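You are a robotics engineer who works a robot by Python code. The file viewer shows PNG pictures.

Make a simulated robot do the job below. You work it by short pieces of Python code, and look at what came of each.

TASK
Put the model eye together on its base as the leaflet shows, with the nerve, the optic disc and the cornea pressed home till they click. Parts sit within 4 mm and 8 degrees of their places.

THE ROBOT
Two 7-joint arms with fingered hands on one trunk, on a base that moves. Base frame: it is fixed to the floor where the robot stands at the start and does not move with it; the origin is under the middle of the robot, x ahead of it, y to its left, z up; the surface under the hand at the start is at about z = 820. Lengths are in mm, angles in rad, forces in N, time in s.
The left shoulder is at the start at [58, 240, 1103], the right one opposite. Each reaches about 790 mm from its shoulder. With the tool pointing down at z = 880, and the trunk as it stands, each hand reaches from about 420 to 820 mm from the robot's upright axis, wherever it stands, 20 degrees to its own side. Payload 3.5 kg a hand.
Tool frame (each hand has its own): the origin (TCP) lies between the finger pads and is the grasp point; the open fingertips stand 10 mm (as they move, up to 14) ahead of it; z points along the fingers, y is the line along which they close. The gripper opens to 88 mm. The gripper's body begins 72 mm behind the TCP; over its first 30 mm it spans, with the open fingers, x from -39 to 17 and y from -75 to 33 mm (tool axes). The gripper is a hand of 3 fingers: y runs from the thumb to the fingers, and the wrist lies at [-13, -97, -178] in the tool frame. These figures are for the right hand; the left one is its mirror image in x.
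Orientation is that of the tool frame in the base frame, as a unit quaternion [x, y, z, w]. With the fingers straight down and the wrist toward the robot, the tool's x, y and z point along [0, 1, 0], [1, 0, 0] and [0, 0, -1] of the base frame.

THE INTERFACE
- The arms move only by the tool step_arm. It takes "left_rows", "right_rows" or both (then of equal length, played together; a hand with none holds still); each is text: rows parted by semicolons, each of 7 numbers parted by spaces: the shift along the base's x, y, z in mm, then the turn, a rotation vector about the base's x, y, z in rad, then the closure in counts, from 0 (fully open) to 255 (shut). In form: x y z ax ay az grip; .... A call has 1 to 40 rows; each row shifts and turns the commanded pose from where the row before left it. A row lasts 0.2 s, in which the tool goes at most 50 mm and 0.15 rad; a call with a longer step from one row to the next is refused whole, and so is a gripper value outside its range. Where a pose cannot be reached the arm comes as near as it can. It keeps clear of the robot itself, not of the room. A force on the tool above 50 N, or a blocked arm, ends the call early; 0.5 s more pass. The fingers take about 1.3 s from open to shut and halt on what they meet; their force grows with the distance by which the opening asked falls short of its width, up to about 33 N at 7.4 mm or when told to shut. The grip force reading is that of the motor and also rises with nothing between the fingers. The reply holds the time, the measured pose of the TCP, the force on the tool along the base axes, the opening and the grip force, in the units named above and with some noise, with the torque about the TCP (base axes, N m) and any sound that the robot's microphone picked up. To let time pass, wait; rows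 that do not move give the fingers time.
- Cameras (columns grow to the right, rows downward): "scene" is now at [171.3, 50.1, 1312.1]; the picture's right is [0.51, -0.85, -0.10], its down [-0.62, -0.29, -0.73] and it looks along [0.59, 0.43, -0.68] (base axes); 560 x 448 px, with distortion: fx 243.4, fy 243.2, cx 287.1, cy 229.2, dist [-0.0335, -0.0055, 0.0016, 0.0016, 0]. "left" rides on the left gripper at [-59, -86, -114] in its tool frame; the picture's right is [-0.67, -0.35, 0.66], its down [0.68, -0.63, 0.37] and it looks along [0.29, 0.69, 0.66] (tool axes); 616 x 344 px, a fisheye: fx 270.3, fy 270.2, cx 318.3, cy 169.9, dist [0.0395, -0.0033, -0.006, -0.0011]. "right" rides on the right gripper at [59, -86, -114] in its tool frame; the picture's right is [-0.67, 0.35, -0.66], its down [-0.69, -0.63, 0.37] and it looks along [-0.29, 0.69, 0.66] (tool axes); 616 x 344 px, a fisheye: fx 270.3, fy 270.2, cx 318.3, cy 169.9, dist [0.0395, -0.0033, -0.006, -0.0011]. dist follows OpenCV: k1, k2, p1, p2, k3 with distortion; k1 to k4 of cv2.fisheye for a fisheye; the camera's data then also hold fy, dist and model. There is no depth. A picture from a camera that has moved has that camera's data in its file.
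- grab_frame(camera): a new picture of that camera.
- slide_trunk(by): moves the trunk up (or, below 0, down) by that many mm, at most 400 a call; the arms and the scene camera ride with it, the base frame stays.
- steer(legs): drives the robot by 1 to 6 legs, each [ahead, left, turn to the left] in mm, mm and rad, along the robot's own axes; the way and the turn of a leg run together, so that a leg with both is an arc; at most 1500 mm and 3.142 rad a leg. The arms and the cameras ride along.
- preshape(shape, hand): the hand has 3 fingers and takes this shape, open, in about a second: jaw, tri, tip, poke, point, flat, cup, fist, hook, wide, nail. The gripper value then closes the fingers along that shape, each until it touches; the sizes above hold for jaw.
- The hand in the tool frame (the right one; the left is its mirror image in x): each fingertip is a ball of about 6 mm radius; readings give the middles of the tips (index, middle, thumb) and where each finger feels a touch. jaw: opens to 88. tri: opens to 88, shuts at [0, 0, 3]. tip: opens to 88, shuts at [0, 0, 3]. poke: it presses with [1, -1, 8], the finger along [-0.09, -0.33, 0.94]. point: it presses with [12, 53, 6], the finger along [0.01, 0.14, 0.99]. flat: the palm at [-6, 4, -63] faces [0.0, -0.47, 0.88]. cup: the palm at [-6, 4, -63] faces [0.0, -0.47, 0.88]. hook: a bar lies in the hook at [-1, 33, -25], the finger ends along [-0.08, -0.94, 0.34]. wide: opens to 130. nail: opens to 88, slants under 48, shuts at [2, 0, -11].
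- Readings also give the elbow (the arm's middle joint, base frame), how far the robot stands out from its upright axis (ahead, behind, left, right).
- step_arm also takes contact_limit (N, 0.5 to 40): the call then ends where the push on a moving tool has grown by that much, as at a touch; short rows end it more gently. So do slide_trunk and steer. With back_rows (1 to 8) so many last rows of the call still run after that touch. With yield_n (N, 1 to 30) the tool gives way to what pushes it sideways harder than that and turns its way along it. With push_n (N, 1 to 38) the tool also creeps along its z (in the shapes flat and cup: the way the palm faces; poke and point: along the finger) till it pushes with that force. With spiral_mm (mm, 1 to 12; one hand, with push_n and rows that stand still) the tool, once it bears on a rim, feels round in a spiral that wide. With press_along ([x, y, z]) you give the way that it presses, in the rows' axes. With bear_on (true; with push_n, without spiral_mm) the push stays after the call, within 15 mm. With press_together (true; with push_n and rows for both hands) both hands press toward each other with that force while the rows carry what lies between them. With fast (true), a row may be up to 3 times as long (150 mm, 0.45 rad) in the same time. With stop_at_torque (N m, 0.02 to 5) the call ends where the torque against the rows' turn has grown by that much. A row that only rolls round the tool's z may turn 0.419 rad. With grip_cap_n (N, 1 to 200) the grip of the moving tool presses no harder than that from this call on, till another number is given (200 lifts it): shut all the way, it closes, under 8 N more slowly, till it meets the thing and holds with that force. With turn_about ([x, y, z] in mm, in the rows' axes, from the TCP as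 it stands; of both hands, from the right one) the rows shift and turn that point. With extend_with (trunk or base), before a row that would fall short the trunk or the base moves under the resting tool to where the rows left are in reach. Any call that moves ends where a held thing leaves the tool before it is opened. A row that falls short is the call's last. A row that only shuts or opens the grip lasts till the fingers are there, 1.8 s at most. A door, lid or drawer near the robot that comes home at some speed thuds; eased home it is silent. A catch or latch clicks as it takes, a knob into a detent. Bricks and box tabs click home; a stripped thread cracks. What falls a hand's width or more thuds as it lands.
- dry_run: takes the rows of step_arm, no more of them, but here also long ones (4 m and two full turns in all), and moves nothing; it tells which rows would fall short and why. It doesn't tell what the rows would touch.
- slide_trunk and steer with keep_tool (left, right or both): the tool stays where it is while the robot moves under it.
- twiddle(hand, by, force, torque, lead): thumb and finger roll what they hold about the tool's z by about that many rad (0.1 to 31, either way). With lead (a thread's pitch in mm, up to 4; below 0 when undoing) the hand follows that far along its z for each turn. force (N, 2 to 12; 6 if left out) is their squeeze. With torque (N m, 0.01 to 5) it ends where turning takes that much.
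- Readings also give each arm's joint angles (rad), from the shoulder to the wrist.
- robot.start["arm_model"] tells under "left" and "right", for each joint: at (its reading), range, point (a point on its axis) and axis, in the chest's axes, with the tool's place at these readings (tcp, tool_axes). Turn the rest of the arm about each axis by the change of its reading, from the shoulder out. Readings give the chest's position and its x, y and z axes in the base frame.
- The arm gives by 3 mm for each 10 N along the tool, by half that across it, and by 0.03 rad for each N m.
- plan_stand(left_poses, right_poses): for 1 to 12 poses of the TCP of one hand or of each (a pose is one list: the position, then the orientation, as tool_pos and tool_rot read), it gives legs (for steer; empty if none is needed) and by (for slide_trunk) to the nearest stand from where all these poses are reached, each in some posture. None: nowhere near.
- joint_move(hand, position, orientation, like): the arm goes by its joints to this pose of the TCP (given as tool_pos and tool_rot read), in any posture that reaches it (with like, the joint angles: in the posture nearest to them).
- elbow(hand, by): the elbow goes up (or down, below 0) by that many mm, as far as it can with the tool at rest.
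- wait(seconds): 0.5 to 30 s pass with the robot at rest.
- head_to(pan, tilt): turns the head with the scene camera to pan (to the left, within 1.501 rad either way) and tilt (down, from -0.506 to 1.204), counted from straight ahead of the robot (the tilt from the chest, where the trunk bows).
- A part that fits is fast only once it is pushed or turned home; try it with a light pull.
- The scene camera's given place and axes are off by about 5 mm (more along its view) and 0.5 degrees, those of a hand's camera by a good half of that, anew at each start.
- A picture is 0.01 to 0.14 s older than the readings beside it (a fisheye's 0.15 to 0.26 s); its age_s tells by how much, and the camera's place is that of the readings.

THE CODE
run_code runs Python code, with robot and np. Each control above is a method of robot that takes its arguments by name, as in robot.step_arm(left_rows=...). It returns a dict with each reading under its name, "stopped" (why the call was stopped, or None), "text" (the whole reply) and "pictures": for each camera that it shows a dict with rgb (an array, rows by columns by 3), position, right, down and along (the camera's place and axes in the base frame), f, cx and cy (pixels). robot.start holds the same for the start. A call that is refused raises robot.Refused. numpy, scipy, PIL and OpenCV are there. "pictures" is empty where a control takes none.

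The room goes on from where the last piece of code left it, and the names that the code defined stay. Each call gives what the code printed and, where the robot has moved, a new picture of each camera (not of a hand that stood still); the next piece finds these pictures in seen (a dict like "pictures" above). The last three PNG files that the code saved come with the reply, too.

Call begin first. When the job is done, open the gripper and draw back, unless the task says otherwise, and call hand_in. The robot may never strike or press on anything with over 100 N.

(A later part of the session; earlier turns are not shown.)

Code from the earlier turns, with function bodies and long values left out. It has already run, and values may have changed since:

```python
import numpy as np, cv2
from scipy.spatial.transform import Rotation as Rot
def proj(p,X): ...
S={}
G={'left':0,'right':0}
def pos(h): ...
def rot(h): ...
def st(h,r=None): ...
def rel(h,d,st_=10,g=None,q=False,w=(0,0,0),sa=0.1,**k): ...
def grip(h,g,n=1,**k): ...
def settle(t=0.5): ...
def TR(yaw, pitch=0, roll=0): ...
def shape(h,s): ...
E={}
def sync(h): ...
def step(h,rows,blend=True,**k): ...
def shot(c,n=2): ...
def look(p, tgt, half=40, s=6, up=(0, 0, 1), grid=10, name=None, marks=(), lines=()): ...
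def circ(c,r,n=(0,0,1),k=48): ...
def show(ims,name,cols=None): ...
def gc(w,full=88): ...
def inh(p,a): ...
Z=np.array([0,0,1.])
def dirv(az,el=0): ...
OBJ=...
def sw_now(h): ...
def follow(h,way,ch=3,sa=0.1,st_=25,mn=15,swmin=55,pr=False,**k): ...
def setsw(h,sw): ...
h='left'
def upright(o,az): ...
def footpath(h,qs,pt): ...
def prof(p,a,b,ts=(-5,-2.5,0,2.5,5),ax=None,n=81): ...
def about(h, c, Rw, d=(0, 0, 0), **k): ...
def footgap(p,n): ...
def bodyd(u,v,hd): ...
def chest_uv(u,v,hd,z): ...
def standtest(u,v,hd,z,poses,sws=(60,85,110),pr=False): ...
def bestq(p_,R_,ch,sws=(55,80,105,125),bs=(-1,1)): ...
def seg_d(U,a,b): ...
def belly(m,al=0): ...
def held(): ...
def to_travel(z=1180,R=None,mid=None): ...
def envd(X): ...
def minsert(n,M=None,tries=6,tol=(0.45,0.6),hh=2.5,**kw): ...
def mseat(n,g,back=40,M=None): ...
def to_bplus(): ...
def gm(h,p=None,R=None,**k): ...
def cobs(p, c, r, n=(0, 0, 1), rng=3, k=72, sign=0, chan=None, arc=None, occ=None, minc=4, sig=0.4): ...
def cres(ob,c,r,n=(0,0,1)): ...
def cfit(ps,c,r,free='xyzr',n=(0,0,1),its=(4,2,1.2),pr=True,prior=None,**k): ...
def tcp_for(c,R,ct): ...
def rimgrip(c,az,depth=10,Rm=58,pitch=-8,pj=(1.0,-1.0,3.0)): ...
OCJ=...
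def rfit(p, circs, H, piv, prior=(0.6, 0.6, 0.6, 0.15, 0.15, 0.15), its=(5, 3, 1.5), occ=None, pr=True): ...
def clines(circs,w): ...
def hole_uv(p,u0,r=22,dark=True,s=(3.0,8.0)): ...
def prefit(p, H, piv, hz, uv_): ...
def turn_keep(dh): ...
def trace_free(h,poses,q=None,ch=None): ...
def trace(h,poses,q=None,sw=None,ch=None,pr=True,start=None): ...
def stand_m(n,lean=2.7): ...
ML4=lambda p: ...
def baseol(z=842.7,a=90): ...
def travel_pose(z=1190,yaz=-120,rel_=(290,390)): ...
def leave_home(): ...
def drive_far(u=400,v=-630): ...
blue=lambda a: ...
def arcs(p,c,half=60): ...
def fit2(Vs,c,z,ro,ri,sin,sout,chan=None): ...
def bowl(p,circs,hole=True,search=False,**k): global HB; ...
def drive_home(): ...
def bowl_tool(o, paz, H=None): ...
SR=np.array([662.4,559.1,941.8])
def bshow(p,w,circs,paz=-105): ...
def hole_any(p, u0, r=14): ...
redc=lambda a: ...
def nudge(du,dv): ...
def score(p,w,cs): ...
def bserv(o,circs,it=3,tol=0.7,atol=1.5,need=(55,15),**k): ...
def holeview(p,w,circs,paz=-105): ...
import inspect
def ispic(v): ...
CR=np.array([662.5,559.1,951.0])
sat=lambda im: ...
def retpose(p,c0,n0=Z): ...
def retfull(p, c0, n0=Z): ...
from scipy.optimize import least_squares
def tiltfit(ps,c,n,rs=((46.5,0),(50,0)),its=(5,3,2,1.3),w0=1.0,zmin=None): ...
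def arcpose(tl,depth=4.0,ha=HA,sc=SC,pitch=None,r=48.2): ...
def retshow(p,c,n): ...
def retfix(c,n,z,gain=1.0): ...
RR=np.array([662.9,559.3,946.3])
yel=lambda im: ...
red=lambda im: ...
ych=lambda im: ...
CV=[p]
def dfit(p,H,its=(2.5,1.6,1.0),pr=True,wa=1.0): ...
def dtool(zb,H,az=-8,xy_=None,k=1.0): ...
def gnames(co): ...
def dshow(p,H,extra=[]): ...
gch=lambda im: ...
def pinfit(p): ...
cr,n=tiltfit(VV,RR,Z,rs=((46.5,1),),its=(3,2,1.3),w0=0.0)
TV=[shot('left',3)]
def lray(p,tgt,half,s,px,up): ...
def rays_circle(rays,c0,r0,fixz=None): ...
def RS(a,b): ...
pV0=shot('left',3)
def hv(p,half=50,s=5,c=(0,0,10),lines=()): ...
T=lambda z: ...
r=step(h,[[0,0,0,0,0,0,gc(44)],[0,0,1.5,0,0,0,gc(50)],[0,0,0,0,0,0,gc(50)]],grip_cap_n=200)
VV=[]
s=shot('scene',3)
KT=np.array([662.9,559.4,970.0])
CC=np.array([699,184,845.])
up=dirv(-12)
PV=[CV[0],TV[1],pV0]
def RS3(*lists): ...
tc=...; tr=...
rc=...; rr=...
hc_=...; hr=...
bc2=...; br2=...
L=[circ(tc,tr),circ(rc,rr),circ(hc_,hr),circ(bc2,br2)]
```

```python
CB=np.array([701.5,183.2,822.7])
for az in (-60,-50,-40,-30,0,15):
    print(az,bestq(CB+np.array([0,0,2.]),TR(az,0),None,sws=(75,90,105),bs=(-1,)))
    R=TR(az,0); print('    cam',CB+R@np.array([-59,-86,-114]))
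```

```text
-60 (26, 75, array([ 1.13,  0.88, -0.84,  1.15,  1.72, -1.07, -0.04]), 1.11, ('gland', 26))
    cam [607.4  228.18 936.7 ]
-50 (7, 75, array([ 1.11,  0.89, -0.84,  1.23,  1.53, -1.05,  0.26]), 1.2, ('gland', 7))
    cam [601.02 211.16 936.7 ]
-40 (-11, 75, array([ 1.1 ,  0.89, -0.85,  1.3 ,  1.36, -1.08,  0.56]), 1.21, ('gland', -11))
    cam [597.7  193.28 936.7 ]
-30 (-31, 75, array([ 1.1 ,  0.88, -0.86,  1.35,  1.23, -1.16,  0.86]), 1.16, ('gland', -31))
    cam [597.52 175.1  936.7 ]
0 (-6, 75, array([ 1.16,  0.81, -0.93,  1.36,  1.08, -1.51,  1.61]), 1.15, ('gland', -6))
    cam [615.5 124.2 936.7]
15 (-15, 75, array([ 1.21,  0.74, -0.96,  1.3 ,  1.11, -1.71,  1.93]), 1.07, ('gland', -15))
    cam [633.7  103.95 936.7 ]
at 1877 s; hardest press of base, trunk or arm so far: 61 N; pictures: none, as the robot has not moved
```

```python
R=TR(-68,0)
print(trace(h,[([680,400,1010],TR(-25,0)),([701,230,960],R),([701.5,183,900],R),([701.5,183,824],R)],sw=95))
gm(h,[680,400,1015],TR(-25,0),q=True,ch=4); setsw(h,95); sync(h); gm(h,[701,215,950],R,ch=3)
shape(h,'wide'); sync(h)
for w_ in (118,108,98):
    grip(h,gc(w_,130),2); print(S['left_fingertips'])
grip(h,gc(114,130),2); gm(h,[701.5,183,890],R); settle()
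p=shot('left',3); print(S['left_fingertips'])
c,_,_=cfit([p],[701.4,183.3,850.8],17.8,free='xy',sign=0,k=60,its=(2,1.3))
show([look(p,CC,80,3.5,up=dirv(-68),lines=[circ(c,17.8),circ(CB,50.3),circ(tc,tr)]),look(shot('scene',3),CC+30*Z,100,2.8)],'a.png')
```

```text
[ 4.46  2.2  -4.2   1.47  1.88 -1.13  0.54] (-1.63, 3) ('ledge', 75) e 0.001
    [ 4.7   2.72 -4.43  0.92  2.39 -1.2  -0.38] (-1.87, 3) ('ledge', 75) e 0.001
    [ 4.64  2.88 -4.44  0.81  2.31 -1.08 -0.43] (-1.88, 3) ('gland', 68) e 0.002
    [ 4.53  3.   -4.44  0.65  2.33 -0.98 -0.61] (-1.88, 3) ('cil', 34) e 0.002
(array([ 1.36,  0.95, -1.33,  1.06,  2.18, -0.86, -0.4 ]), (0.52, 2), ('cil', 34), np.float64(0.0018574635829332368))
elbow -35 None sw 96 [ 1.27  1.68 -0.99  1.65  1.91 -1.15  0.62] ('ledge', 107)
err 4.2 mm 0.1 deg q [ 1.34  1.08 -0.93  1.21  2.09 -1.28 -0.12] sw 81 ('bwall', 121) left p=[704.9 216.  948.8] F=[-0.2 -0.5  0.3] T=[ 0.01  0.   -0.01] open=49.6 ff=0.0
wide 128.5 [[-6.5, 70.4, -11.8], [8.9, 70.2, -10.3], [1.3, -70.8, -12.8]]
left p=[705.  215.9 948.7] F=[0.4 0.4 0. ] T=[ 0.   -0.01  0.  ] open=119.3 ff=0.1
[[-5.4, 62.5, -6.7], [8.9, 64.5, -6.1], [0.1, -64.2, -6.8]]
left p=[705.  215.9 948.7] F=[ 0.6  0.3 -0.4] T=[ 0.   -0.03  0.  ] open=108.3 ff=0.0
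[[-4.3, 59.0, -3.2], [8.7, 59.8, -3.4], [-0.2, -59.2, -4.6]]
left p=[705.  215.9 948.7] F=[-0.2  0.8 -0.2] T=[ 0.01  0.04 -0.01] open=97.7 ff=0.0
[[-4.3, 51.6, 1.1], [9.2, 53.0, 0.8], [0.1, -49.5, -0.1]]
left p=[705.  215.9 948.7] F=[-0.6 -0.3  0.5] T=[ 0.   -0.04 -0.04] open=114.2 ff=0.1
err 1.7 mm 0.2 deg q [ 1.28  0.97 -0.95  1.17  1.97 -1.16 -0.14] sw 81 ('gland', 62) left p=[701.6 181.3 890.2] F=[ 0.5  0.2 -0.5] T=[-0.01  0.    0.  ] open=114.2 ff=0.1
[[-5.5, 61.4, -6.0], [8.8, 62.5, -4.8], [0.5, -62.4, -5.9]]
cfit c [701.76 182.44 850.8 ] r 17.80 tilt [0. 0.] n 55 med 0.10
at 1894 s; hardest press of base, trunk or arm so far: 61 N; pictures: scene, left, a.png
```

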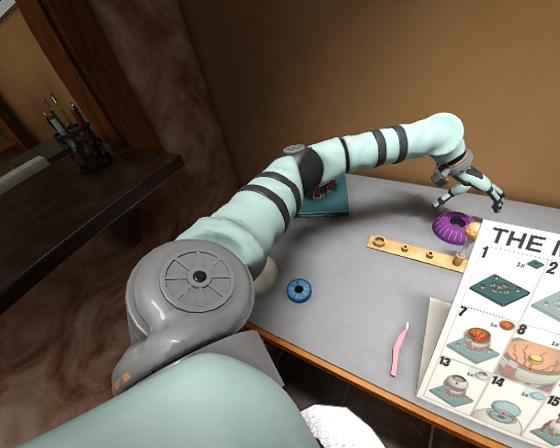

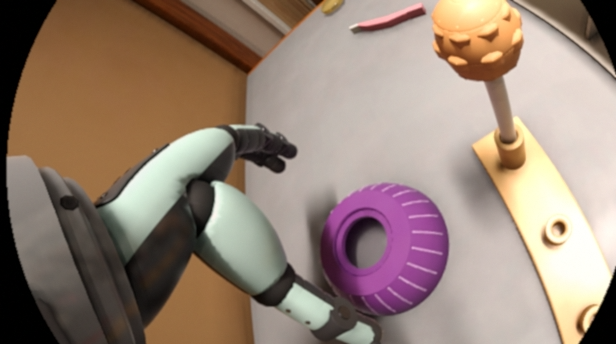

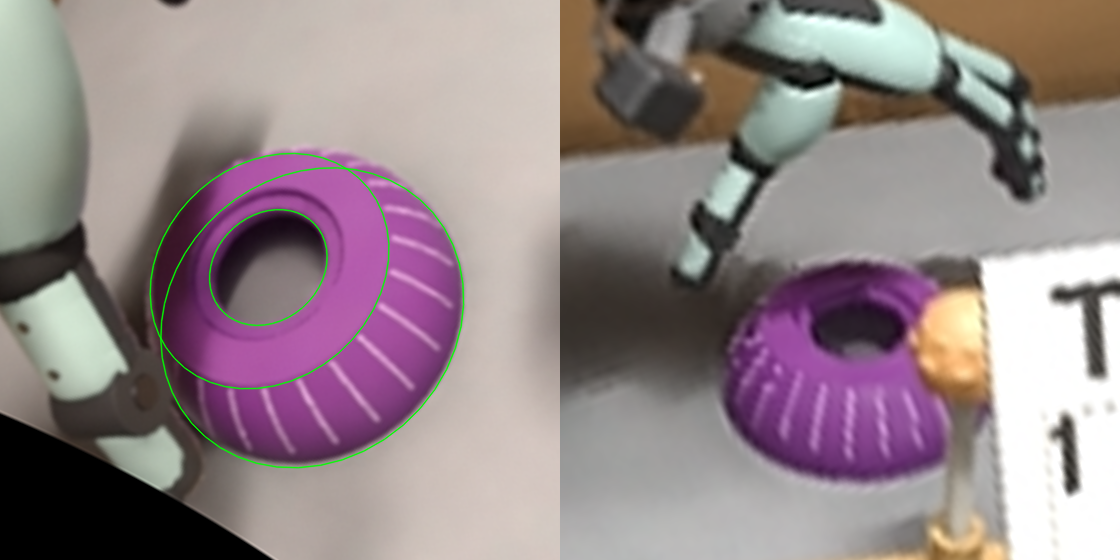

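```python
CB=np.array([701.6,182.8,822.7]); t=np.array([*CB[:2],828.3])-R@np.array([1.3,1.5,0])
gm(h,t+25*Z,R,contact_limit=4); settle(); d=t-pos(h); rel(h,d*np.array([0.8,0.8,1]),st_=3,contact_limit=3.5)
grip(h,255,4,grip_cap_n=8); settle(); print(S['left_touch'],S['left_fingertips'],S['left_mean force'])
pC0=shot('left',3); c,_,_=cfit([pC0],[701.6,182.8,850.8],17.8,free='xy',sign=0,k=60,its=(3,2,1.3))
show([look(pC0,CC,80,3.5,up=dirv(-68),lines=[circ(c,17.8),circ([*c[:2],822.7],50.3),circ([*c[:2],854.6],tr)]),look(shot('scene',3),CC+10*Z,80,3.5)],'a.png')
```

```text
err 2.8 mm 0.2 deg q [ 1.22  0.94 -0.95  1.16  1.92 -1.1  -0.19] sw 81 ('gland', 44) left p=[697.6 182.3 852.5] F=[-0.2  0.   0. ] T=[-0.02  0.05 -0.02] open=114.2 ff=0.1
left p=[700.5 182.9 828.3] F=[-0.5  0.2 -1.3] T=[0.   0.01 0.01] open=114.2 ff=0.0
left p=[698.8 184.3 830. ] F=[-0.4 -0.3  2.8] T=[0.03 0.02 0.  ] open=89.8 ff=8.4
[[-5.1, 40.7, -8.6], [9.6, 44.1, 4.3], [0.0, -50.3, -0.3]] [[-4.3, 49.1, 2.3], [8.8, 47.7, 3.4], [0.1, -54.0, 0.2]] [0.27, 0.5, 3.54]
cfit c [698.55 182.95 850.8 ] r 17.80 tilt [0. 0.] n 35 med 0.28
at 1902 s; hardest press of base, trunk or arm so far: 61 N; pictures: scene, left, a.png
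```

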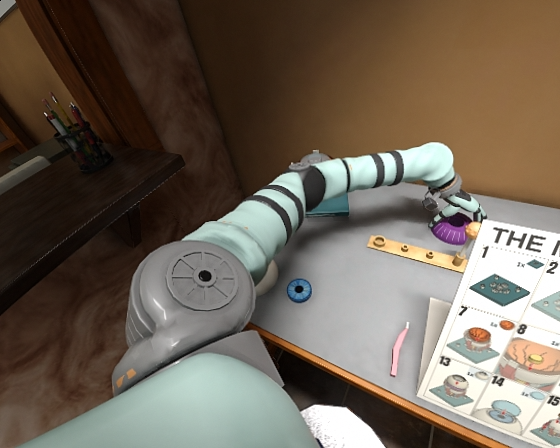

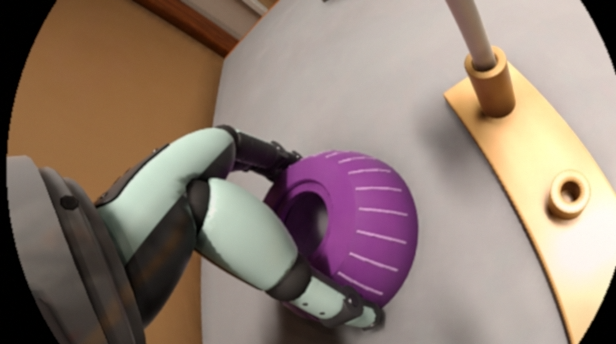

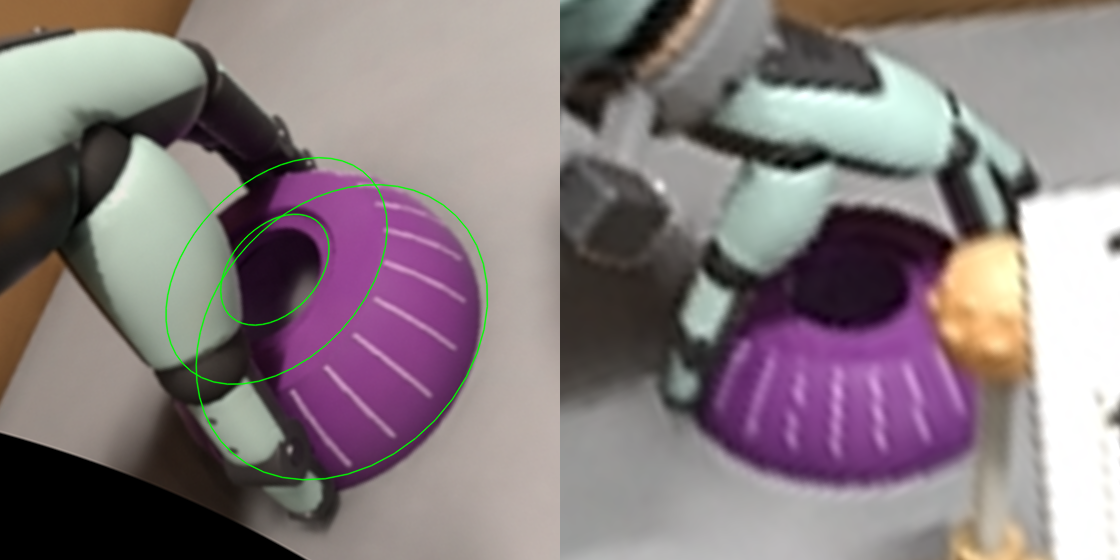

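```python
rel(h,(0,0,9),st_=3); settle(1); print(S['left_touch'],S['left_fingertips'],S['left_mean force'],S['left_opening']); p1=shot('left',2)
settle(6); print(S['left_touch'],S['left_fingertips'],S['left_mean force'],S['left_opening']); p=shot('left',2)
show([hv(pC0,70,3.5,(0,0,-5)),hv(p1,70,3.5,(0,0,-5)),hv(p,70,3.5,(0,0,-5))],'a.png')
```

```text
left p=[700.4 183.9 839.2] F=[ 1.  -0.1 -0.5] T=[ 0.01 -0.03  0.04] open=90.0 ff=7.9
[[-5.4, 40.2, -8.4], [7.9, 43.6, 4.5], [0.0, -48.3, -0.9]] [[-6.1, 48.7, 2.3], [9.0, 48.4, 3.5], [-0.6, -53.0, 0.2]] [0.19, 0.07, -0.5] 89.6
[[-5.1, 42.8, -2.4], [8.7, 44.0, 4.2], [0.3, -48.5, 0.6]] [[-4.7, 48.2, 3.2], [9.4, 47.8, 2.5], [0.7, -53.1, -0.1]] [0.06, -0.07, -0.43] 87.5
at 1911 s; hardest press of base, trunk or arm so far: 61 N; pictures: scene, left, a.png
```

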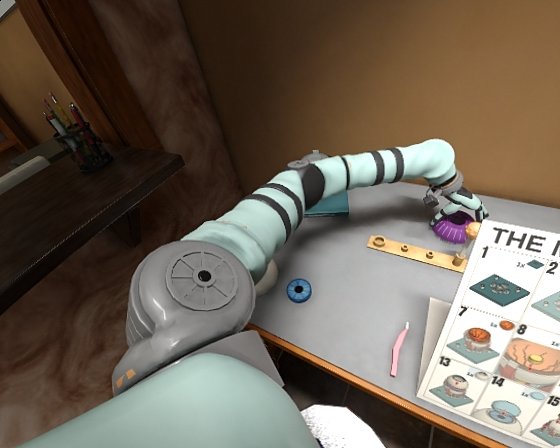

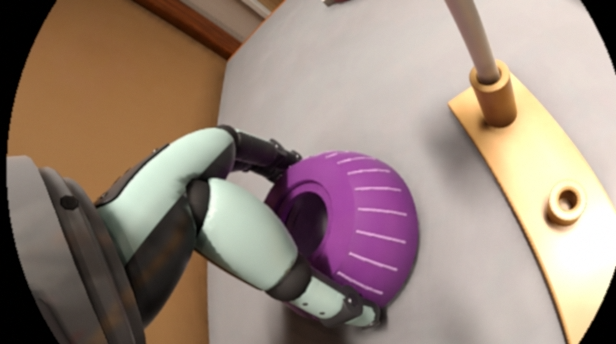

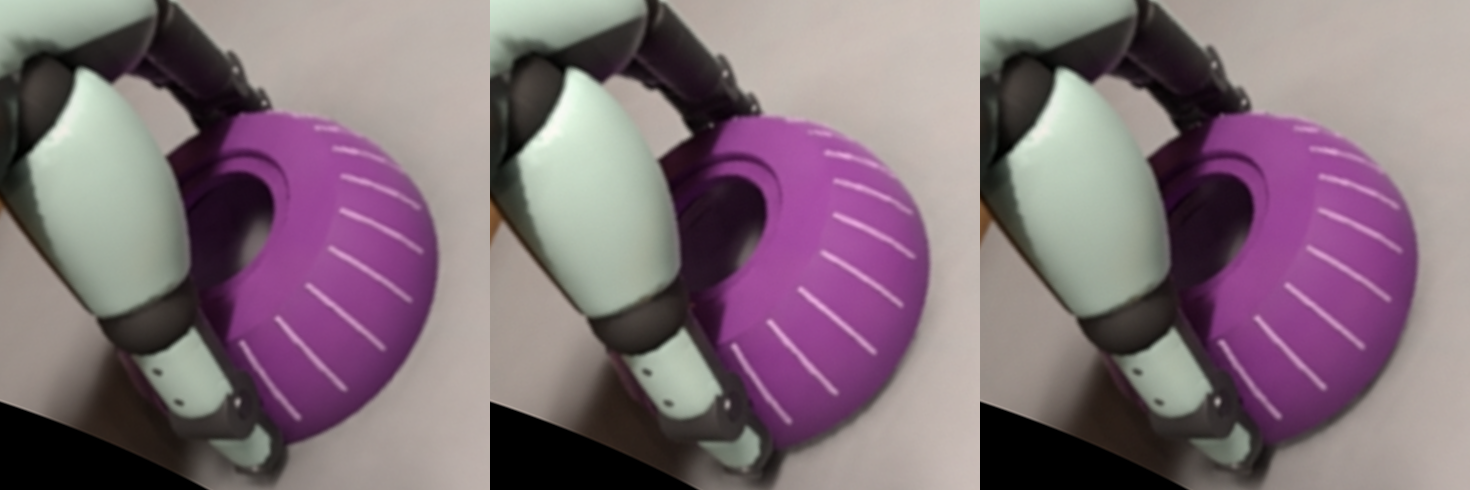

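```python
rel(h,(0,0,-8),st_=2,contact_limit=3.5)
grip(h,gc(108,130),2); settle(); z0=pos(h)[2]; print(z0)
rel(h,(0,0,834.2-z0),q=True); settle(); print(pos(h))
grip(h,255,4,grip_cap_n=8); settle(); print(S['left_touch'],S['left_fingertips'],S['left_mean force'],pos(h))
pC0=shot('left',3)
rel(h,(0,0,8),st_=3); settle(1); p1=shot('left',2); print(S['left_touch'],S['left_mean force'],S['left_opening'])
r=step(h,[[0,0,12,0,0,0,G[h]],[0,0,-12,0,0,0,G[h]],[12,0,0,0,0,0,G[h]],[-12,0,0,0,0,0,G[h]],[0,12,0,0,0,0,G[h]],[0,-12,0,0,0,0,G[h]]])
settle(10); print(S['left_touch'],S['left_fingertips'],S['left_mean force'],S['left_opening']); p=shot('left',2)
show([hv(pC0,70,3.5,(0,0,-5)),hv(p1,70,3.5,(0,0,-5)),hv(p,70,3.5,(0,0,-5))],'a.png')
```

```text
left p=[699.4 183.5 831. ] F=[ 0.7 -1.1  0.8] T=[-0.07 -0.05  0.03] open=87.6 ff=7.6
left p=[699.8 181.6 830.1] F=[ 0.5 -0.3 -0.5] T=[ 0.02 -0.02  0.  ] open=109.7 ff=0.0
830.1
[700.3 185.1 833.9]
left p=[701.8 184.4 834.7] F=[-0.1  0.1  2.9] T=[0.14 0.06 0.04] open=85.9 ff=8.1
[[-5.0, 42.6, -0.4], [9.5, 43.2, 3.5], [-0.3, -48.2, -1.9]] [[-5.3, 45.9, 3.4], [8.0, 47.3, 2.9], [0.0, -53.8, -0.4]] [-0.36, 0.24, 2.82] [701.8 184.3 834.6]
left p=[700.  183.1 842.8] F=[ 0.3  0.  -0.8] T=[ 0.02  0.   -0.01] open=80.4 ff=8.2
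[[-4.5, 42.1, -0.6], [9.3, 43.1, 4.6], [-0.1, -48.8, -0.6]] [0.08, -0.28, -0.72] 86.3
[[-4.5, 40.4, 6.5], [8.5, 40.6, 6.6], [0.3, -47.3, 3.8]] [[-5.0, 44.5, 4.2], [9.4, 44.3, 3.9], [0.4, -50.8, 0.8]] [0.0, 0.12, 1.09] 85.1
at 1933 s; hardest press of base, trunk or arm so far: 61 N; pictures: scene, left, a.png
```

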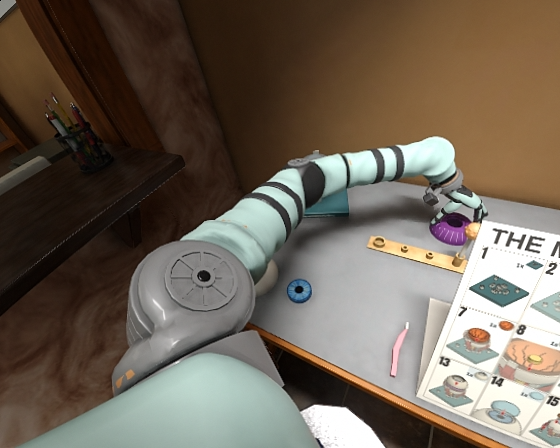

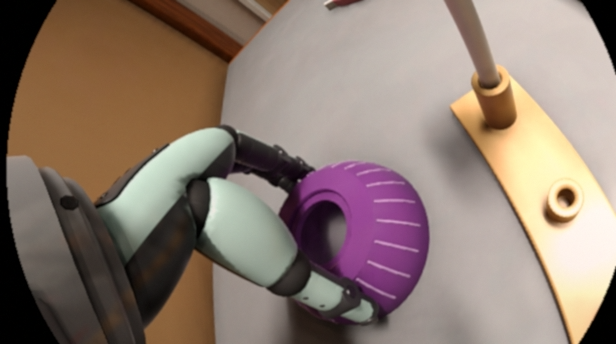

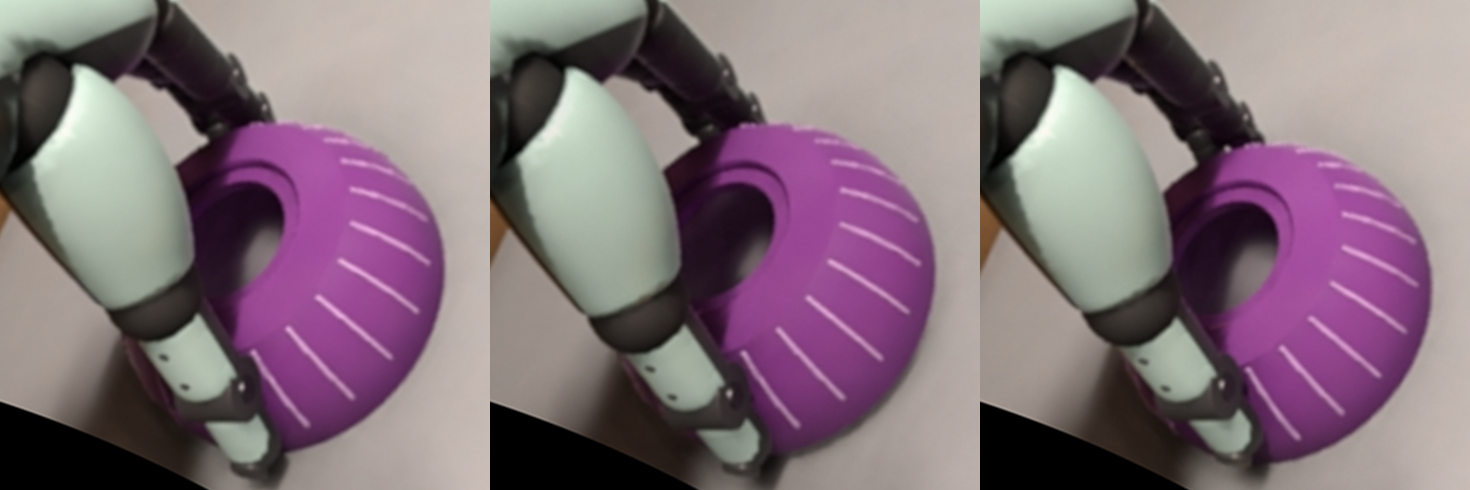

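```python
grip(h,gc(112,130),2); settle()
p=shot('left',2); c,_,_=cfit([p],[701.6,182.8,822.7],50.3,free='xy',sign=-1,k=120,its=(5,3,2,1.3),chan=lambda im:im[...,2].astype(float)-im[...,1],occ=OCJ,arc=None)
CB=c.copy(); t=np.array([*CB[:2],828.0])-E[h][1]@np.array([1.3,-2.5,0]); d=t-pos(h); print(d); rel(h,d,st_=3,contact_limit=3.5)
grip(h,255,4,grip_cap_n=7); settle(); print(S['left_touch'],S['left_fingertips'],S['left_mean force'],pos(h))
pC0=shot('left',3); zC0=pos(h)[2]
rel(h,(0,0,12),st_=3); settle(1); p1=shot('left',2); print(S['left_touch'],S['left_mean force'],S['left_opening'])
r=step(h,[[0,0,12,0,0,0,G[h]],[0,0,-12,0,0,0,G[h]],[12,0,0,0,0,0,G[h]],[-12,0,0,0,0,0,G[h]],[0,12,0,0,0,0,G[h]],[0,-12,0,0,0,0,G[h]]])
settle(12); print(S['left_touch'],S['left_fingertips'],S['left_mean force'],S['left_opening']); p=shot('left',2)
show([hv(pC0,70,3.5,(0,0,-5)),hv(p1,70,3.5,(0,0,-5)),hv(p,70,3.5,(0,0,-5))],'a.png')
```

```text
left p=[701.1 185.1 844.1] F=[-0.3  0.2 -0.3] T=[-0.02 -0.02  0.01] open=112.2 ff=0.1
cfit c [700.24 188.96 822.7 ] r 50.30 tilt [0. 0.] n 51 med 0.10
[ -1.13   1.16 -16.1 ]
left p=[699.4 184.8 826.6] F=[ 0.2 -1.  -0.6] T=[ 0.   -0.04 -0.04] open=112.2 ff=0.0
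left p=[699.8 185.5 827.8] F=[ 0.1 -0.2  4.3] T=[-0.06  0.01 -0.01] open=96.3 ff=6.8
[[-5.3, 45.9, 0.4], [8.2, 48.9, 5.7], [-0.8, -49.3, 1.1]] [[-5.5, 51.0, 0.8], [9.2, 50.2, 2.8], [0.3, -52.6, -0.2]] [0.23, 0.2, 4.98] [699.9 185.4 828.2]
left p=[699.4 184.3 838. ] F=[-0.3  0.   0.1] T=[-0.04  0.02  0.01] open=95.9 ff=7.2
[[-5.1, 45.9, 0.6], [9.9, 45.3, 3.9], [0.2, -48.2, 0.1]] [0.14, 0.1, -0.75] 95.9
[[-5.3, 45.0, 0.9], [9.5, 44.3, 4.1], [0.6, -48.8, -0.5]] [[-5.7, 49.2, 2.3], [9.0, 50.4, 3.3], [-0.1, -53.9, -1.5]] [0.0, 0.04, -0.47] 94.8
at 1957 s; hardest press of base, trunk or arm so far: 61 N; pictures: scene, left, a.png
```

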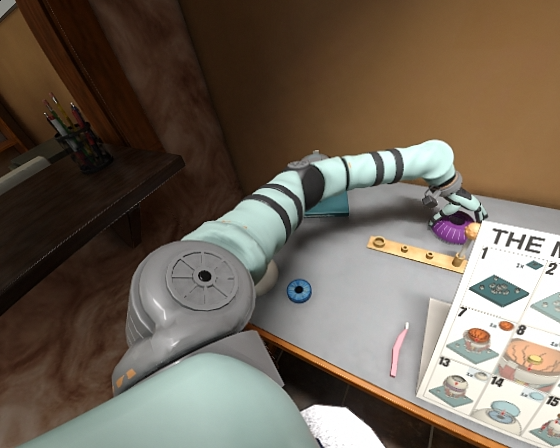

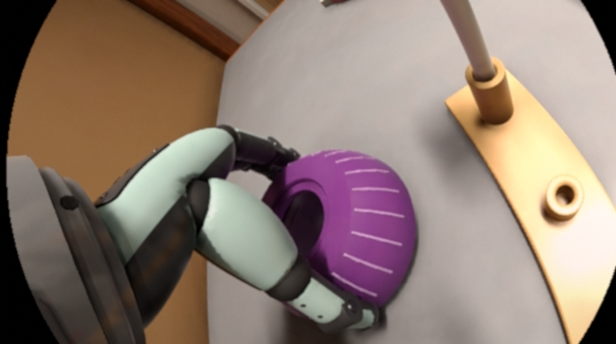

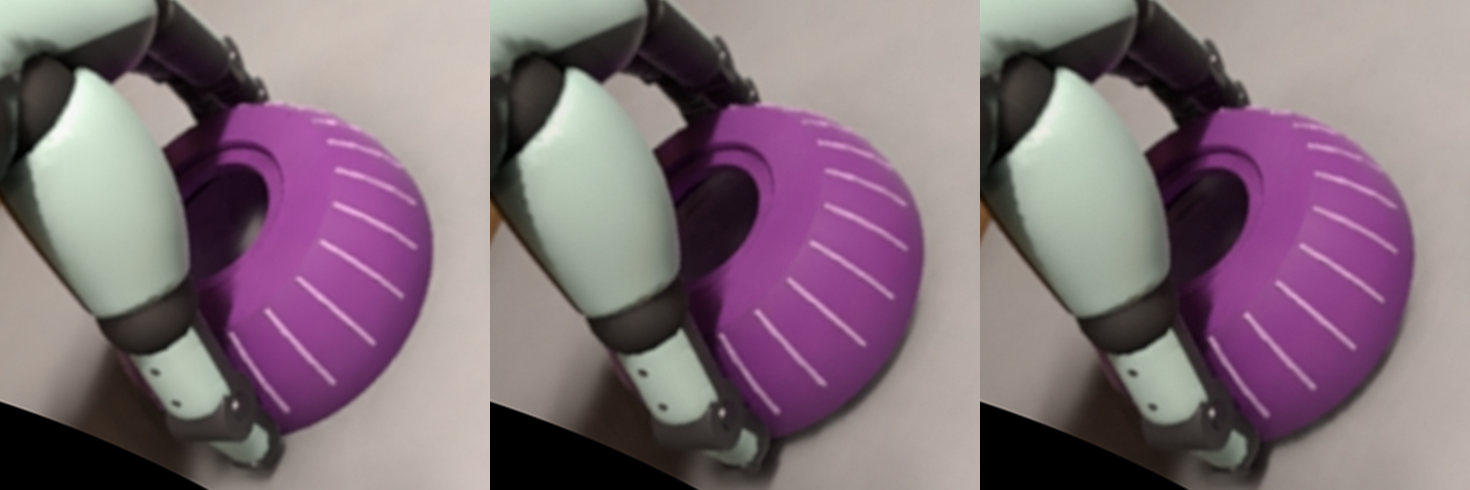

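```python
pur=lambda im: im[...,2].astype(float)-im[...,1]
OCW=np.array([[0,100],[235,120],[300,145],[300,158],[272,182],[266,205],[300,255],[312,280],[360,295],[388,308],[384,328],[330,338],[290,305],[200,255],[140,344],[0,344]],float)
def toolframe(p):
    T0=inh(p,np.zeros(3)); return T0,np.array([inh(p,e)-T0 for e in np.eye(3)]).T
def hfit(p,H,circs,occ,its=(2.5,1.6,1.1),wp=(0.3,0.3,0.3),wr=0.1,pr=True,lock=False):
    T0,Rt=toolframe(p); c0=T0+Rt@H[0]; n0=Rt@H[1]; c=c0.copy(); n=n0.copy(); e1=np.cross(n0,Rt[:,1]); e1/=np.linalg.norm(e1); e2=np.cross(n0,e1)
    for rng in its:
        obs=[(z,r,cobs(p,c+n*z,r,n,rng,occ=occ,**kw)) for z,r,kw in circs]
        def f(x):
            n_=n0+x[3]*e1+x[4]*e2; n_/=np.linalg.norm(n_); c_=c0+x[:3]
            return np.concatenate([cres(o,c_+n_*z,r,n_) for z,r,o in obs if o]+[np.array(wp)*(Rt.T@x[:3]),wr*np.degrees(x[3:5])])
        x=least_squares(f,np.zeros(5),loss='soft_l1',f_scale=0.25).x; c=c0+x[:3]; n=n0+x[3]*e1+x[4]*e2; n/=np.linalg.norm(n)
    H=(Rt.T@(c-T0),Rt.T@n)
    if pr: print('part',c,'tilt',np.degrees(n[:2]),'n',[len(o) for _,_,o in obs],'med',[round(float(np.median(abs(cres(o,c+n*z,r,n)))),2) for z,r,o in obs if o],'hand',H[0],np.degrees(H[1][:2]))
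    return H,c,n
CIL=[(0,50.3,dict(k=120,sign=-1,chan=pur,minc=4)),(28.1,17.8,dict(k=60,sign=1,minc=4))]
T0,Rt=toolframe(pC0); c0=np.array([700.2,188,822.7]); HC0=(Rt.T@(c0-T0),Rt.T@Z)
HC0,c,n=hfit(pC0,HC0,CIL,OCW,its=(4,2.5,1.6,1.1),wp=(0.05,0.05,3),wr=3)
HC,c,n=hfit(p,HC0,CIL,OCW)
def cl(circs,c,n): return [circ(c+n*z,r,n) for z,r,_ in circs]
show([hv(p,70,4,(0,0,-5),lines=cl(CIL,c,n)+[circ(c+31.9*n,35.3,n),circ(c+31.9*n,23.2,n)])],'a.png')
```

```text
Traceback (most recent call last):
  File "code326", line 18, in <module>
    HC0,c,n=hfit(pC0,HC0,CIL,OCW,its=(4,2.5,1.6,1.1),wp=(0.05,0.05,3),wr=3)
            ~~~~^^^^^^^^^^^^^^^^^^^^^^^^^^^^^^^^^^^^^^^^^^^^^^^^^^^^^^^^^^^
  File "code326", line 8, in hfit
    obs=[(z,r,cobs(p,c+n*z,r,n,rng,occ=occ,**kw)) for z,r,kw in circs]
              ~~~~^^^^^^^^^^^^^^^^^^^^^^^^^^^^^^
  File "code203", line 11, in cobs
    if occ is not None and cv2.pointPolygonTest(occ,tuple(float(x) for x in U[len(s)//2]),True)>-3: continue
                           ~~~~~~~~~~~~~~~~~~~~^^^^^^^^^^^^^^^^^^^^^^^^^^^^^^^^^^^^^^^^^^^^^^^^
cv2.error: OpenCV(4.12.0) /io/opencv/modules/imgproc/src/geometry.cpp:105: error: (-215:Assertion failed) total >= 0 && (depth == CV_32S || depth == CV_32F) in function 'pointPolygonTest'
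at 1957 s; hardest press of base, trunk or arm so far: 61 N; pictures: none, as the robot has not moved
```

```python
OCW=OCW.astype(np.float32)
HC0,c,n=hfit(pC0,HC0,CIL,OCW,its=(4,2.5,1.6,1.1),wp=(0.05,0.05,3),wr=3)
HC,c,n=hfit(p,HC0,CIL,OCW)
def cl(circs,c,n): return [circ(c+n*z,r,n) for z,r,_ in circs]
show([hv(p,70,4,(0,0,-5),lines=cl(CIL,c,n)+[circ(c+31.9*n,35.3,n),circ(c+31.9*n,23.2,n)])],'a.png')
R=TR(-15,0)
print(trace(h,[([700,200,900],E[h][1]),([700,290,985],TR(-45,0)),([680,440,1005],TR(-20,0)),([662.7,559.3,1000],R),([662.7,559.3,957],R)],sw=100))
```

```text
part [701.21 186.06 822.56] tilt [-0.06  0.  ] n [40, 27] med [0.1, 0.09] hand [ 1.37 -0.61  6.31] [0.22 0.01]
part [699.84 187.21 833.1 ] tilt [-1.44  1.46] n [53, 29] med [0.1, 0.28] hand [ 1.3  -2.01  4.91] [-0.59 -1.88]
    [ 1.48  1.08 -1.36  1.19  2.24 -0.95 -0.3 ] (0.62, 5) ('gland', 81) e 0.000
    [ 1.55  1.4  -1.34  1.46  2.03 -1.01  0.25] (0.62, 5) ('gland', 81) e 0.000
    [ 1.2   1.74 -1.    1.63  1.9  -1.07  0.6 ] (0.62, 5) ('gland', 81) e 0.001
    [-0.    1.79  0.15  1.47  2.05 -1.07  0.33] (0.62, 5) ('ledge', 67) e 0.001
    [ 0.05  1.73  0.03  1.49  1.95 -0.98  0.33] (0.62, 5) ('ledge', 48) e 0.001
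(array([ 0.05,  1.73,  0.03,  1.49,  1.95, -0.98,  0.33]), (0.62, 5), ('ledge', 48), np.float64(0.000919808594383933))
at 1957 s; hardest press of base, trunk or arm so far: 61 N; pictures: a.png
```

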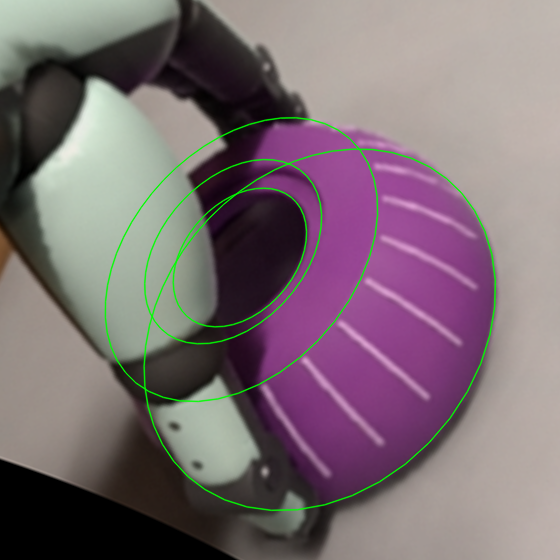

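```python
OBJ.pop('cil',None); HC=(HC0[0]+np.array([0,0,0.7]),HC0[1])
follow(h,[(np.array([700,205,900]),E[h][1])],ch=5,st_=15); setsw(h,100); sync(h); print(S['left_touch'])
T=lambda z: np.array([662.9,559.4,z])-R@HC[0]
follow(h,[(np.array([700,290,975]),TR(-45,0)),(np.array([682,430,995]),TR(-20,0))],ch=5,st_=20); print(S['left_touch'],sw_now(h))
if sw_now(h)<103: setsw(h,108); sync(h)
follow(h,[(T(982),R)],ch=5,st_=20); gm(h,T(962),R,st_=7,contact_limit=4); print(S['left_touch'])
p=shot('left',2); HC,c,n=hfit(p,HC,CIL,OCW,wp=(0.1,0.1,1.0))
cs,_,_=cfit([p],SR,60,free='xy',sign=-1,k=120,its=(2.5,1.3),occ=OCW,minc=2)
def cshow(p,c,n):
    s=shot('scene',3); show([look(p,CR,70,4.2,up=rot(h)[:,1],lines=cl(CIL,c,n)+[circ(cs,60),circ(CR,50.5)]),look(p,CR,70,4.2,up=rot(h)[:,1]),look(s,CR,70,4.2)],'a.png')
cshow(p,c,n)
```

```text
left p=[699.6 203.7 901.1] F=[-0.4 -0.9 -0.6] T=[-0.02  0.02 -0.01] open=94.8 ff=6.5
elbow 51 None sw 101 [ 1.48  1.11 -1.37  1.22  2.25 -0.95 -0.31] ('gland', 86)
[[-5.6, 44.8, 1.3], [8.7, 44.7, 3.8], [0.6, -48.9, 0.2]]
left p=[681.4 432.3 994.8] F=[ 1.3  0.  -0.4] T=[-0.02  0.02  0.01] open=94.8 ff=6.8
[[-4.6, 45.1, 1.4], [9.3, 45.5, 3.6], [0.5, -49.1, 0.4]] 106.28436494638208
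left p=[662.4 557.7 987.7] F=[ 0.   1.2 -0.3] T=[-0.01  0.01  0.01] open=90.5 ff=6.0
err 1.8 mm 0.2 deg q [ 1.46  1.93 -1.57  1.57  2.08 -0.77  0.22] sw 113 ('eye', 70) left p=[662.3 559.  967.9] F=[0.  0.2 0.1] T=[-0.01 -0.02 -0.02] open=88.1 ff=6.3
[[-5.4, 42.4, -4.4], [8.9, 44.0, 4.1], [0.1, -50.1, -1.6]]
part [658.38 560.78 964.07] tilt [-5.55 -4.08] n [47, 9] med [0.13, 0.84] hand [ 1.3  -3.67  3.51] [-5.43 -4.29]
cfit c [662.85 559.64 941.8 ] r 60.00 tilt [0. 0.] n 56 med 0.14
at 1969 s; hardest press of base, trunk or arm so far: 61 N; pictures: scene, left, a.png
```

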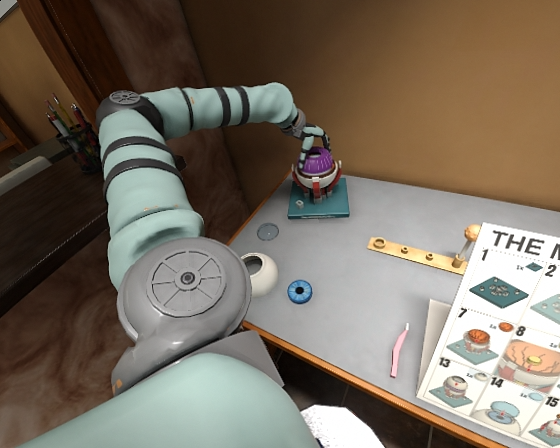

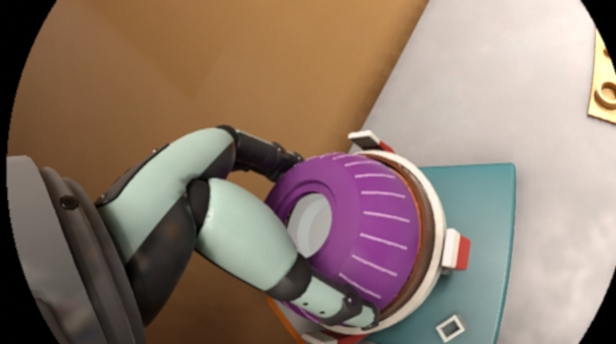

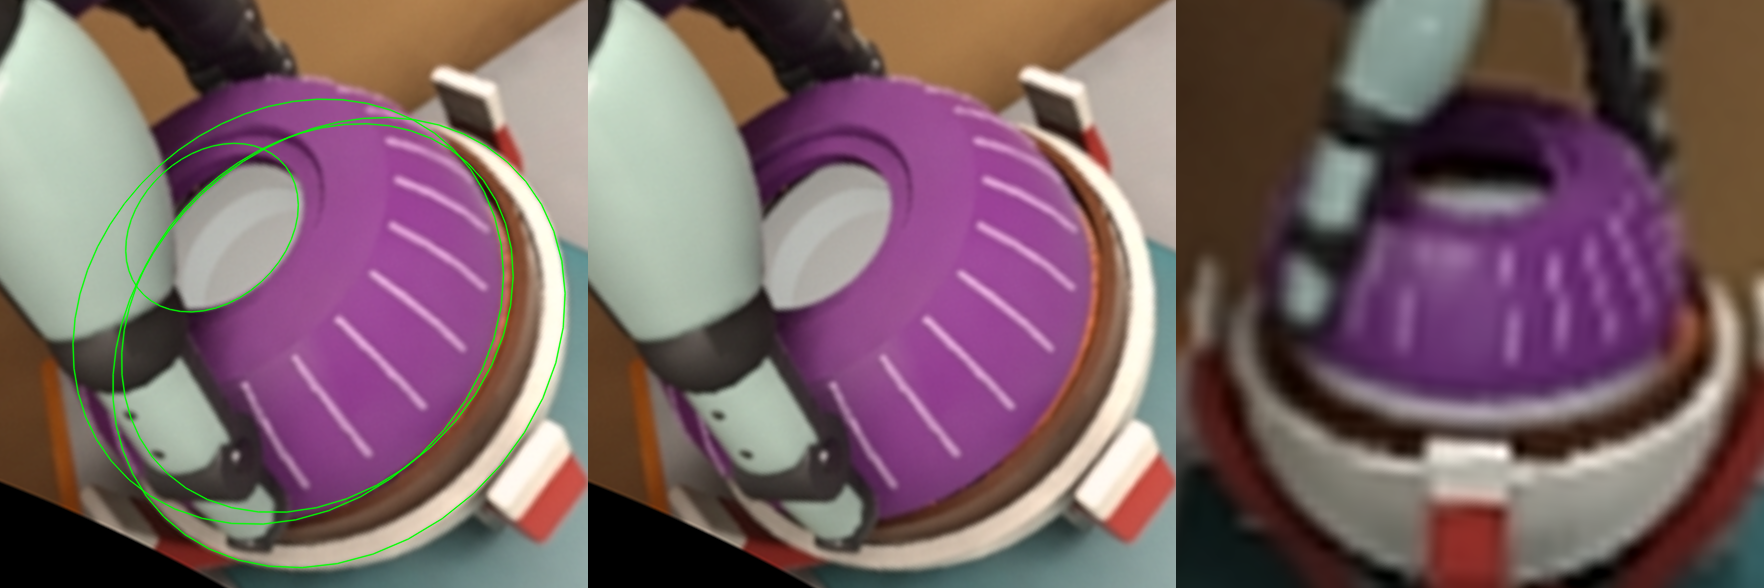

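```python
from scipy.ndimage import map_coordinates, gaussian_filter
def ribimg(p,s1=0.7):
    im=p['rgb'].astype(float); g=np.log(im[...,1]+10); return gaussian_filter(g,s1)-gaussian_filter(g,5)
def samp(im,U): return map_coordinates(im,[U[:,1],U[:,0]],order=1,mode='nearest')
T0r,Rtr=toolframe(pC0); az_=np.radians(np.arange(0,360,1.0)); P=[]
for z in np.arange(4,30.5,1.0):
    r=np.sqrt(50.45**2-(z+4)**2); P+=list(np.c_[r*np.cos(az_),r*np.sin(az_),-z+0*az_])
P=np.array(P)  # part frame with axes as the tool (z down)
Wp=T0r+(Rtr@(HC0[0]+P).T).T; Nw=(Rtr@(P-np.array([0,0,4.])).T).T; Nw/=np.linalg.norm(Nw,axis=1)[:,None]; v=pC0['position']-Wp; v/=np.linalg.norm(v,axis=1)[:,None]
U=proj(pC0,Wp); ok=((Nw*v).sum(1)>0.3)&np.array([cv2.pointPolygonTest(OCW,(float(a),float(b)),True)<-7 for a,b in U]); PR=P[ok]; print(len(PR))
def ribfit(p,x0=None,pr=True):
    T0,Rt=toolframe(p); x=np.zeros(6) if x0 is None else np.array(x0,float)
    def world(x): 
        Rw=Rot.from_rotvec(np.radians(x[3:])).as_matrix(); return Rw,T0+(Rt@(HC0[0]+x[:3]+(Rw@PR.T).T).T).T
    for s1 in (2.0,1.2,0.7):
        ref=samp(ribimg(pC0,s1),U[ok]); ref=(ref-ref.mean())/ref.std(); im=ribimg(p,s1)
        Rw,_=world(x); c=T0+Rt@(HC0[0]+x[:3]); n=Rt@Rw@HC0[1]; ob=cobs(p,c,50.3,n,2.5 if s1>1.5 else 1.3,occ=OCW,k=120,sign=-1,chan=pur,minc=4)
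        def f(x):
            Rw,W=world(x); a=samp(im,proj(p,W)); a=(a-a.mean())/a.std(); c=T0+Rt@(HC0[0]+x[:3]); n=Rt@Rw@HC0[1]
            return np.concatenate([(a-ref)*0.25,cres(ob,c,50.3,n),0.1*x[:3]])
        s_=least_squares(f,x,diff_step=None,x_scale=1.0,loss='soft_l1',f_scale=0.3); x=s_.x
    Rw,W=world(x); a=samp(im,proj(p,W)); c=T0+Rt@(HC0[0]+x[:3]); n=Rt@Rw@HC0[1]
    if pr: print('rib',x,'corr %.2f'%np.corrcoef(a,ref)[0,1],'n',len(ob),'base',c,'tilt',np.degrees(n[:2]))
    return x,c,n
import cv2
ribfit(p1); best=None
for x0 in ([0,0,0,0,0,0],[0,0,2,0,0,0],[0,-1,2,-2,0,0],[0,0,1,0,-3,0]):
    xr,c,n=ribfit(p,x0)
```

```text
2420
Traceback (most recent call last):
  File "code329", line 26, in <module>
    ribfit(p1); best=None
    ~~~~~~^^^^
  File "code329", line 17, in ribfit
    Rw,_=world(x); c=T0+Rt@(HC0[0]+x[:3]); n=Rt@Rw@HC0[1]; ob=cobs(p,c,50.3,n,2.5 if s1>1.5 else 1.3,occ=OCW,k=120,sign=-1,chan=pur,minc=4)
                                                              ~~~~^^^^^^^^^^^^^^^^^^^^^^^^^^^^^^^^^^^^^^^^^^^^^^^^^^^^^^^^^^^^^^^^^^^^^^^^^
  File "code203", line 12, in cobs
    y=samp(img,U[None]).reshape(len(s),-1); d=gaussian_filter(y,(sig*10,0),order=(1,0))*10
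      ~~~~^^^^^^^^^^^^^
  File "code329", line 4, in samp
    def samp(im,U): return map_coordinates(im,[U[:,1],U[:,0]],order=1,mode='nearest')
                           ~~~~~~~~~~~~~~~^^^^^^^^^^^^^^^^^^^^^^^^^^^^^^^^^^^^^^^^^^^
RuntimeError: invalid shape for coordinate array
at 1969 s; hardest press of base, trunk or arm so far: 61 N; pictures: none, as the robot has not moved
```

```python
src=inspect.getsource(ribfit).replace('samp(','smp(').replace('U[ok]','UR'); UR=U[ok].copy()
def samp(img,uv_): uv_=uv_.astype(np.float32); return cv2.remap(img,uv_[...,0],uv_[...,1],cv2.INTER_CUBIC,borderValue=0)
exec(src)
ribfit(p1)
for x0 in ([0,0,0,0,0,0],[0,0,2,0,0,0],[0,-1,2,-2,0,0],[0,0,1,0,-3,0]):
    xr,c,n=ribfit(p,x0)
show([look(p,CR,70,4.2,up=rot(h)[:,1],lines=cl(CIL,c,n)+[circ(c+31.9*n,35.3,n),circ(c+31.9*n,23.2,n)])],'a.png')
```

```text
rib [-0.04 -0.92 -1.77 -1.52  1.42 -0.38] corr 0.96 n 51 base [700.62 186.41 833.61] tilt [-1.89  0.93]
rib [ 0.49 -2.24  1.73 -0.92  4.25  0.32] corr 0.85 n 43 base [659.32 561.11 959.55] tilt [-1.94 -3.58]
rib [ 0.48 -2.22  1.98 -0.66  4.03  0.33] corr 0.85 n 45 base [659.34 561.09 959.29] tilt [-1.63 -3.44]
rib [ 0.5  -2.22  1.86 -0.79  4.15  0.32] corr 0.85 n 44 base [659.34 561.11 959.42] tilt [-1.78 -3.52]
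rib [ 0.48 -2.23  2.   -0.64  4.01  0.33] corr 0.85 n 45 base [659.33 561.09 959.28] tilt [-1.6  -3.43]
at 1969 s; hardest press of base, trunk or arm so far: 61 N; pictures: a.png
```

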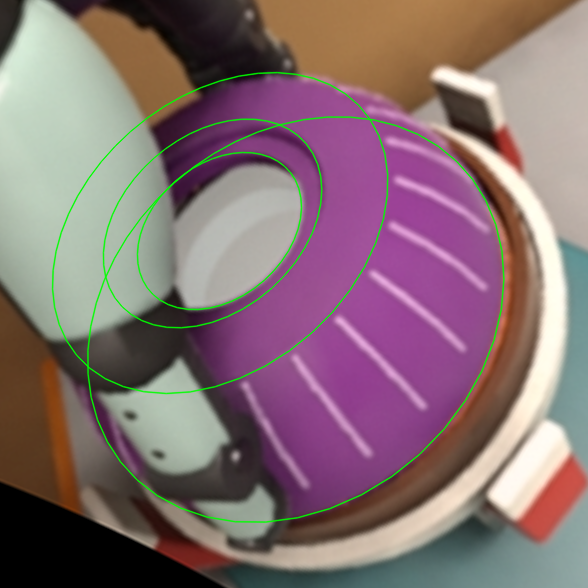

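```python
def level(c,n,tgt,gain=1.0,**k):
    a=np.cross(n,Z); a=a/max(np.linalg.norm(a),1e-6)*np.arccos(min(1,n[2]))*gain
    r=about(h,c,Rot.from_rotvec(a).as_matrix(),np.array(tgt)-c,**k); st(h,r); return r
level(c,n,[662.9,559.5,955.0],contact_limit=3.5); print(S['left_touch'])
p=shot('left',2); xr,c,n=ribfit(p,xr)
cs,_,_=cfit([p],SR,60,free='xy',sign=-1,k=120,its=(2.5,1.3),occ=OCW,minc=2)
CIL=CIL[:1]; cshow(p,c,n)
```

```text
left p=[666.3 557.6 964. ] F=[ 0.   0.4 -0.3] T=[-0.01  0.03  0.  ] open=87.7 ff=6.6
[[-6.8, 41.7, -4.0], [9.4, 44.4, 4.1], [0.3, -48.9, -2.7]]
rib [ 0.3  -1.72  2.5  -0.68  4.07  0.65] corr 0.88 n 45 base [663.29 559.48 954.6 ] tilt [-0.13 -0.12]
cfit c [662.07 559.61 941.8 ] r 60.00 tilt [0. 0.] n 65 med 0.15
at 1971 s; hardest press of base, trunk or arm so far: 61 N; pictures: scene, left, a.png
```

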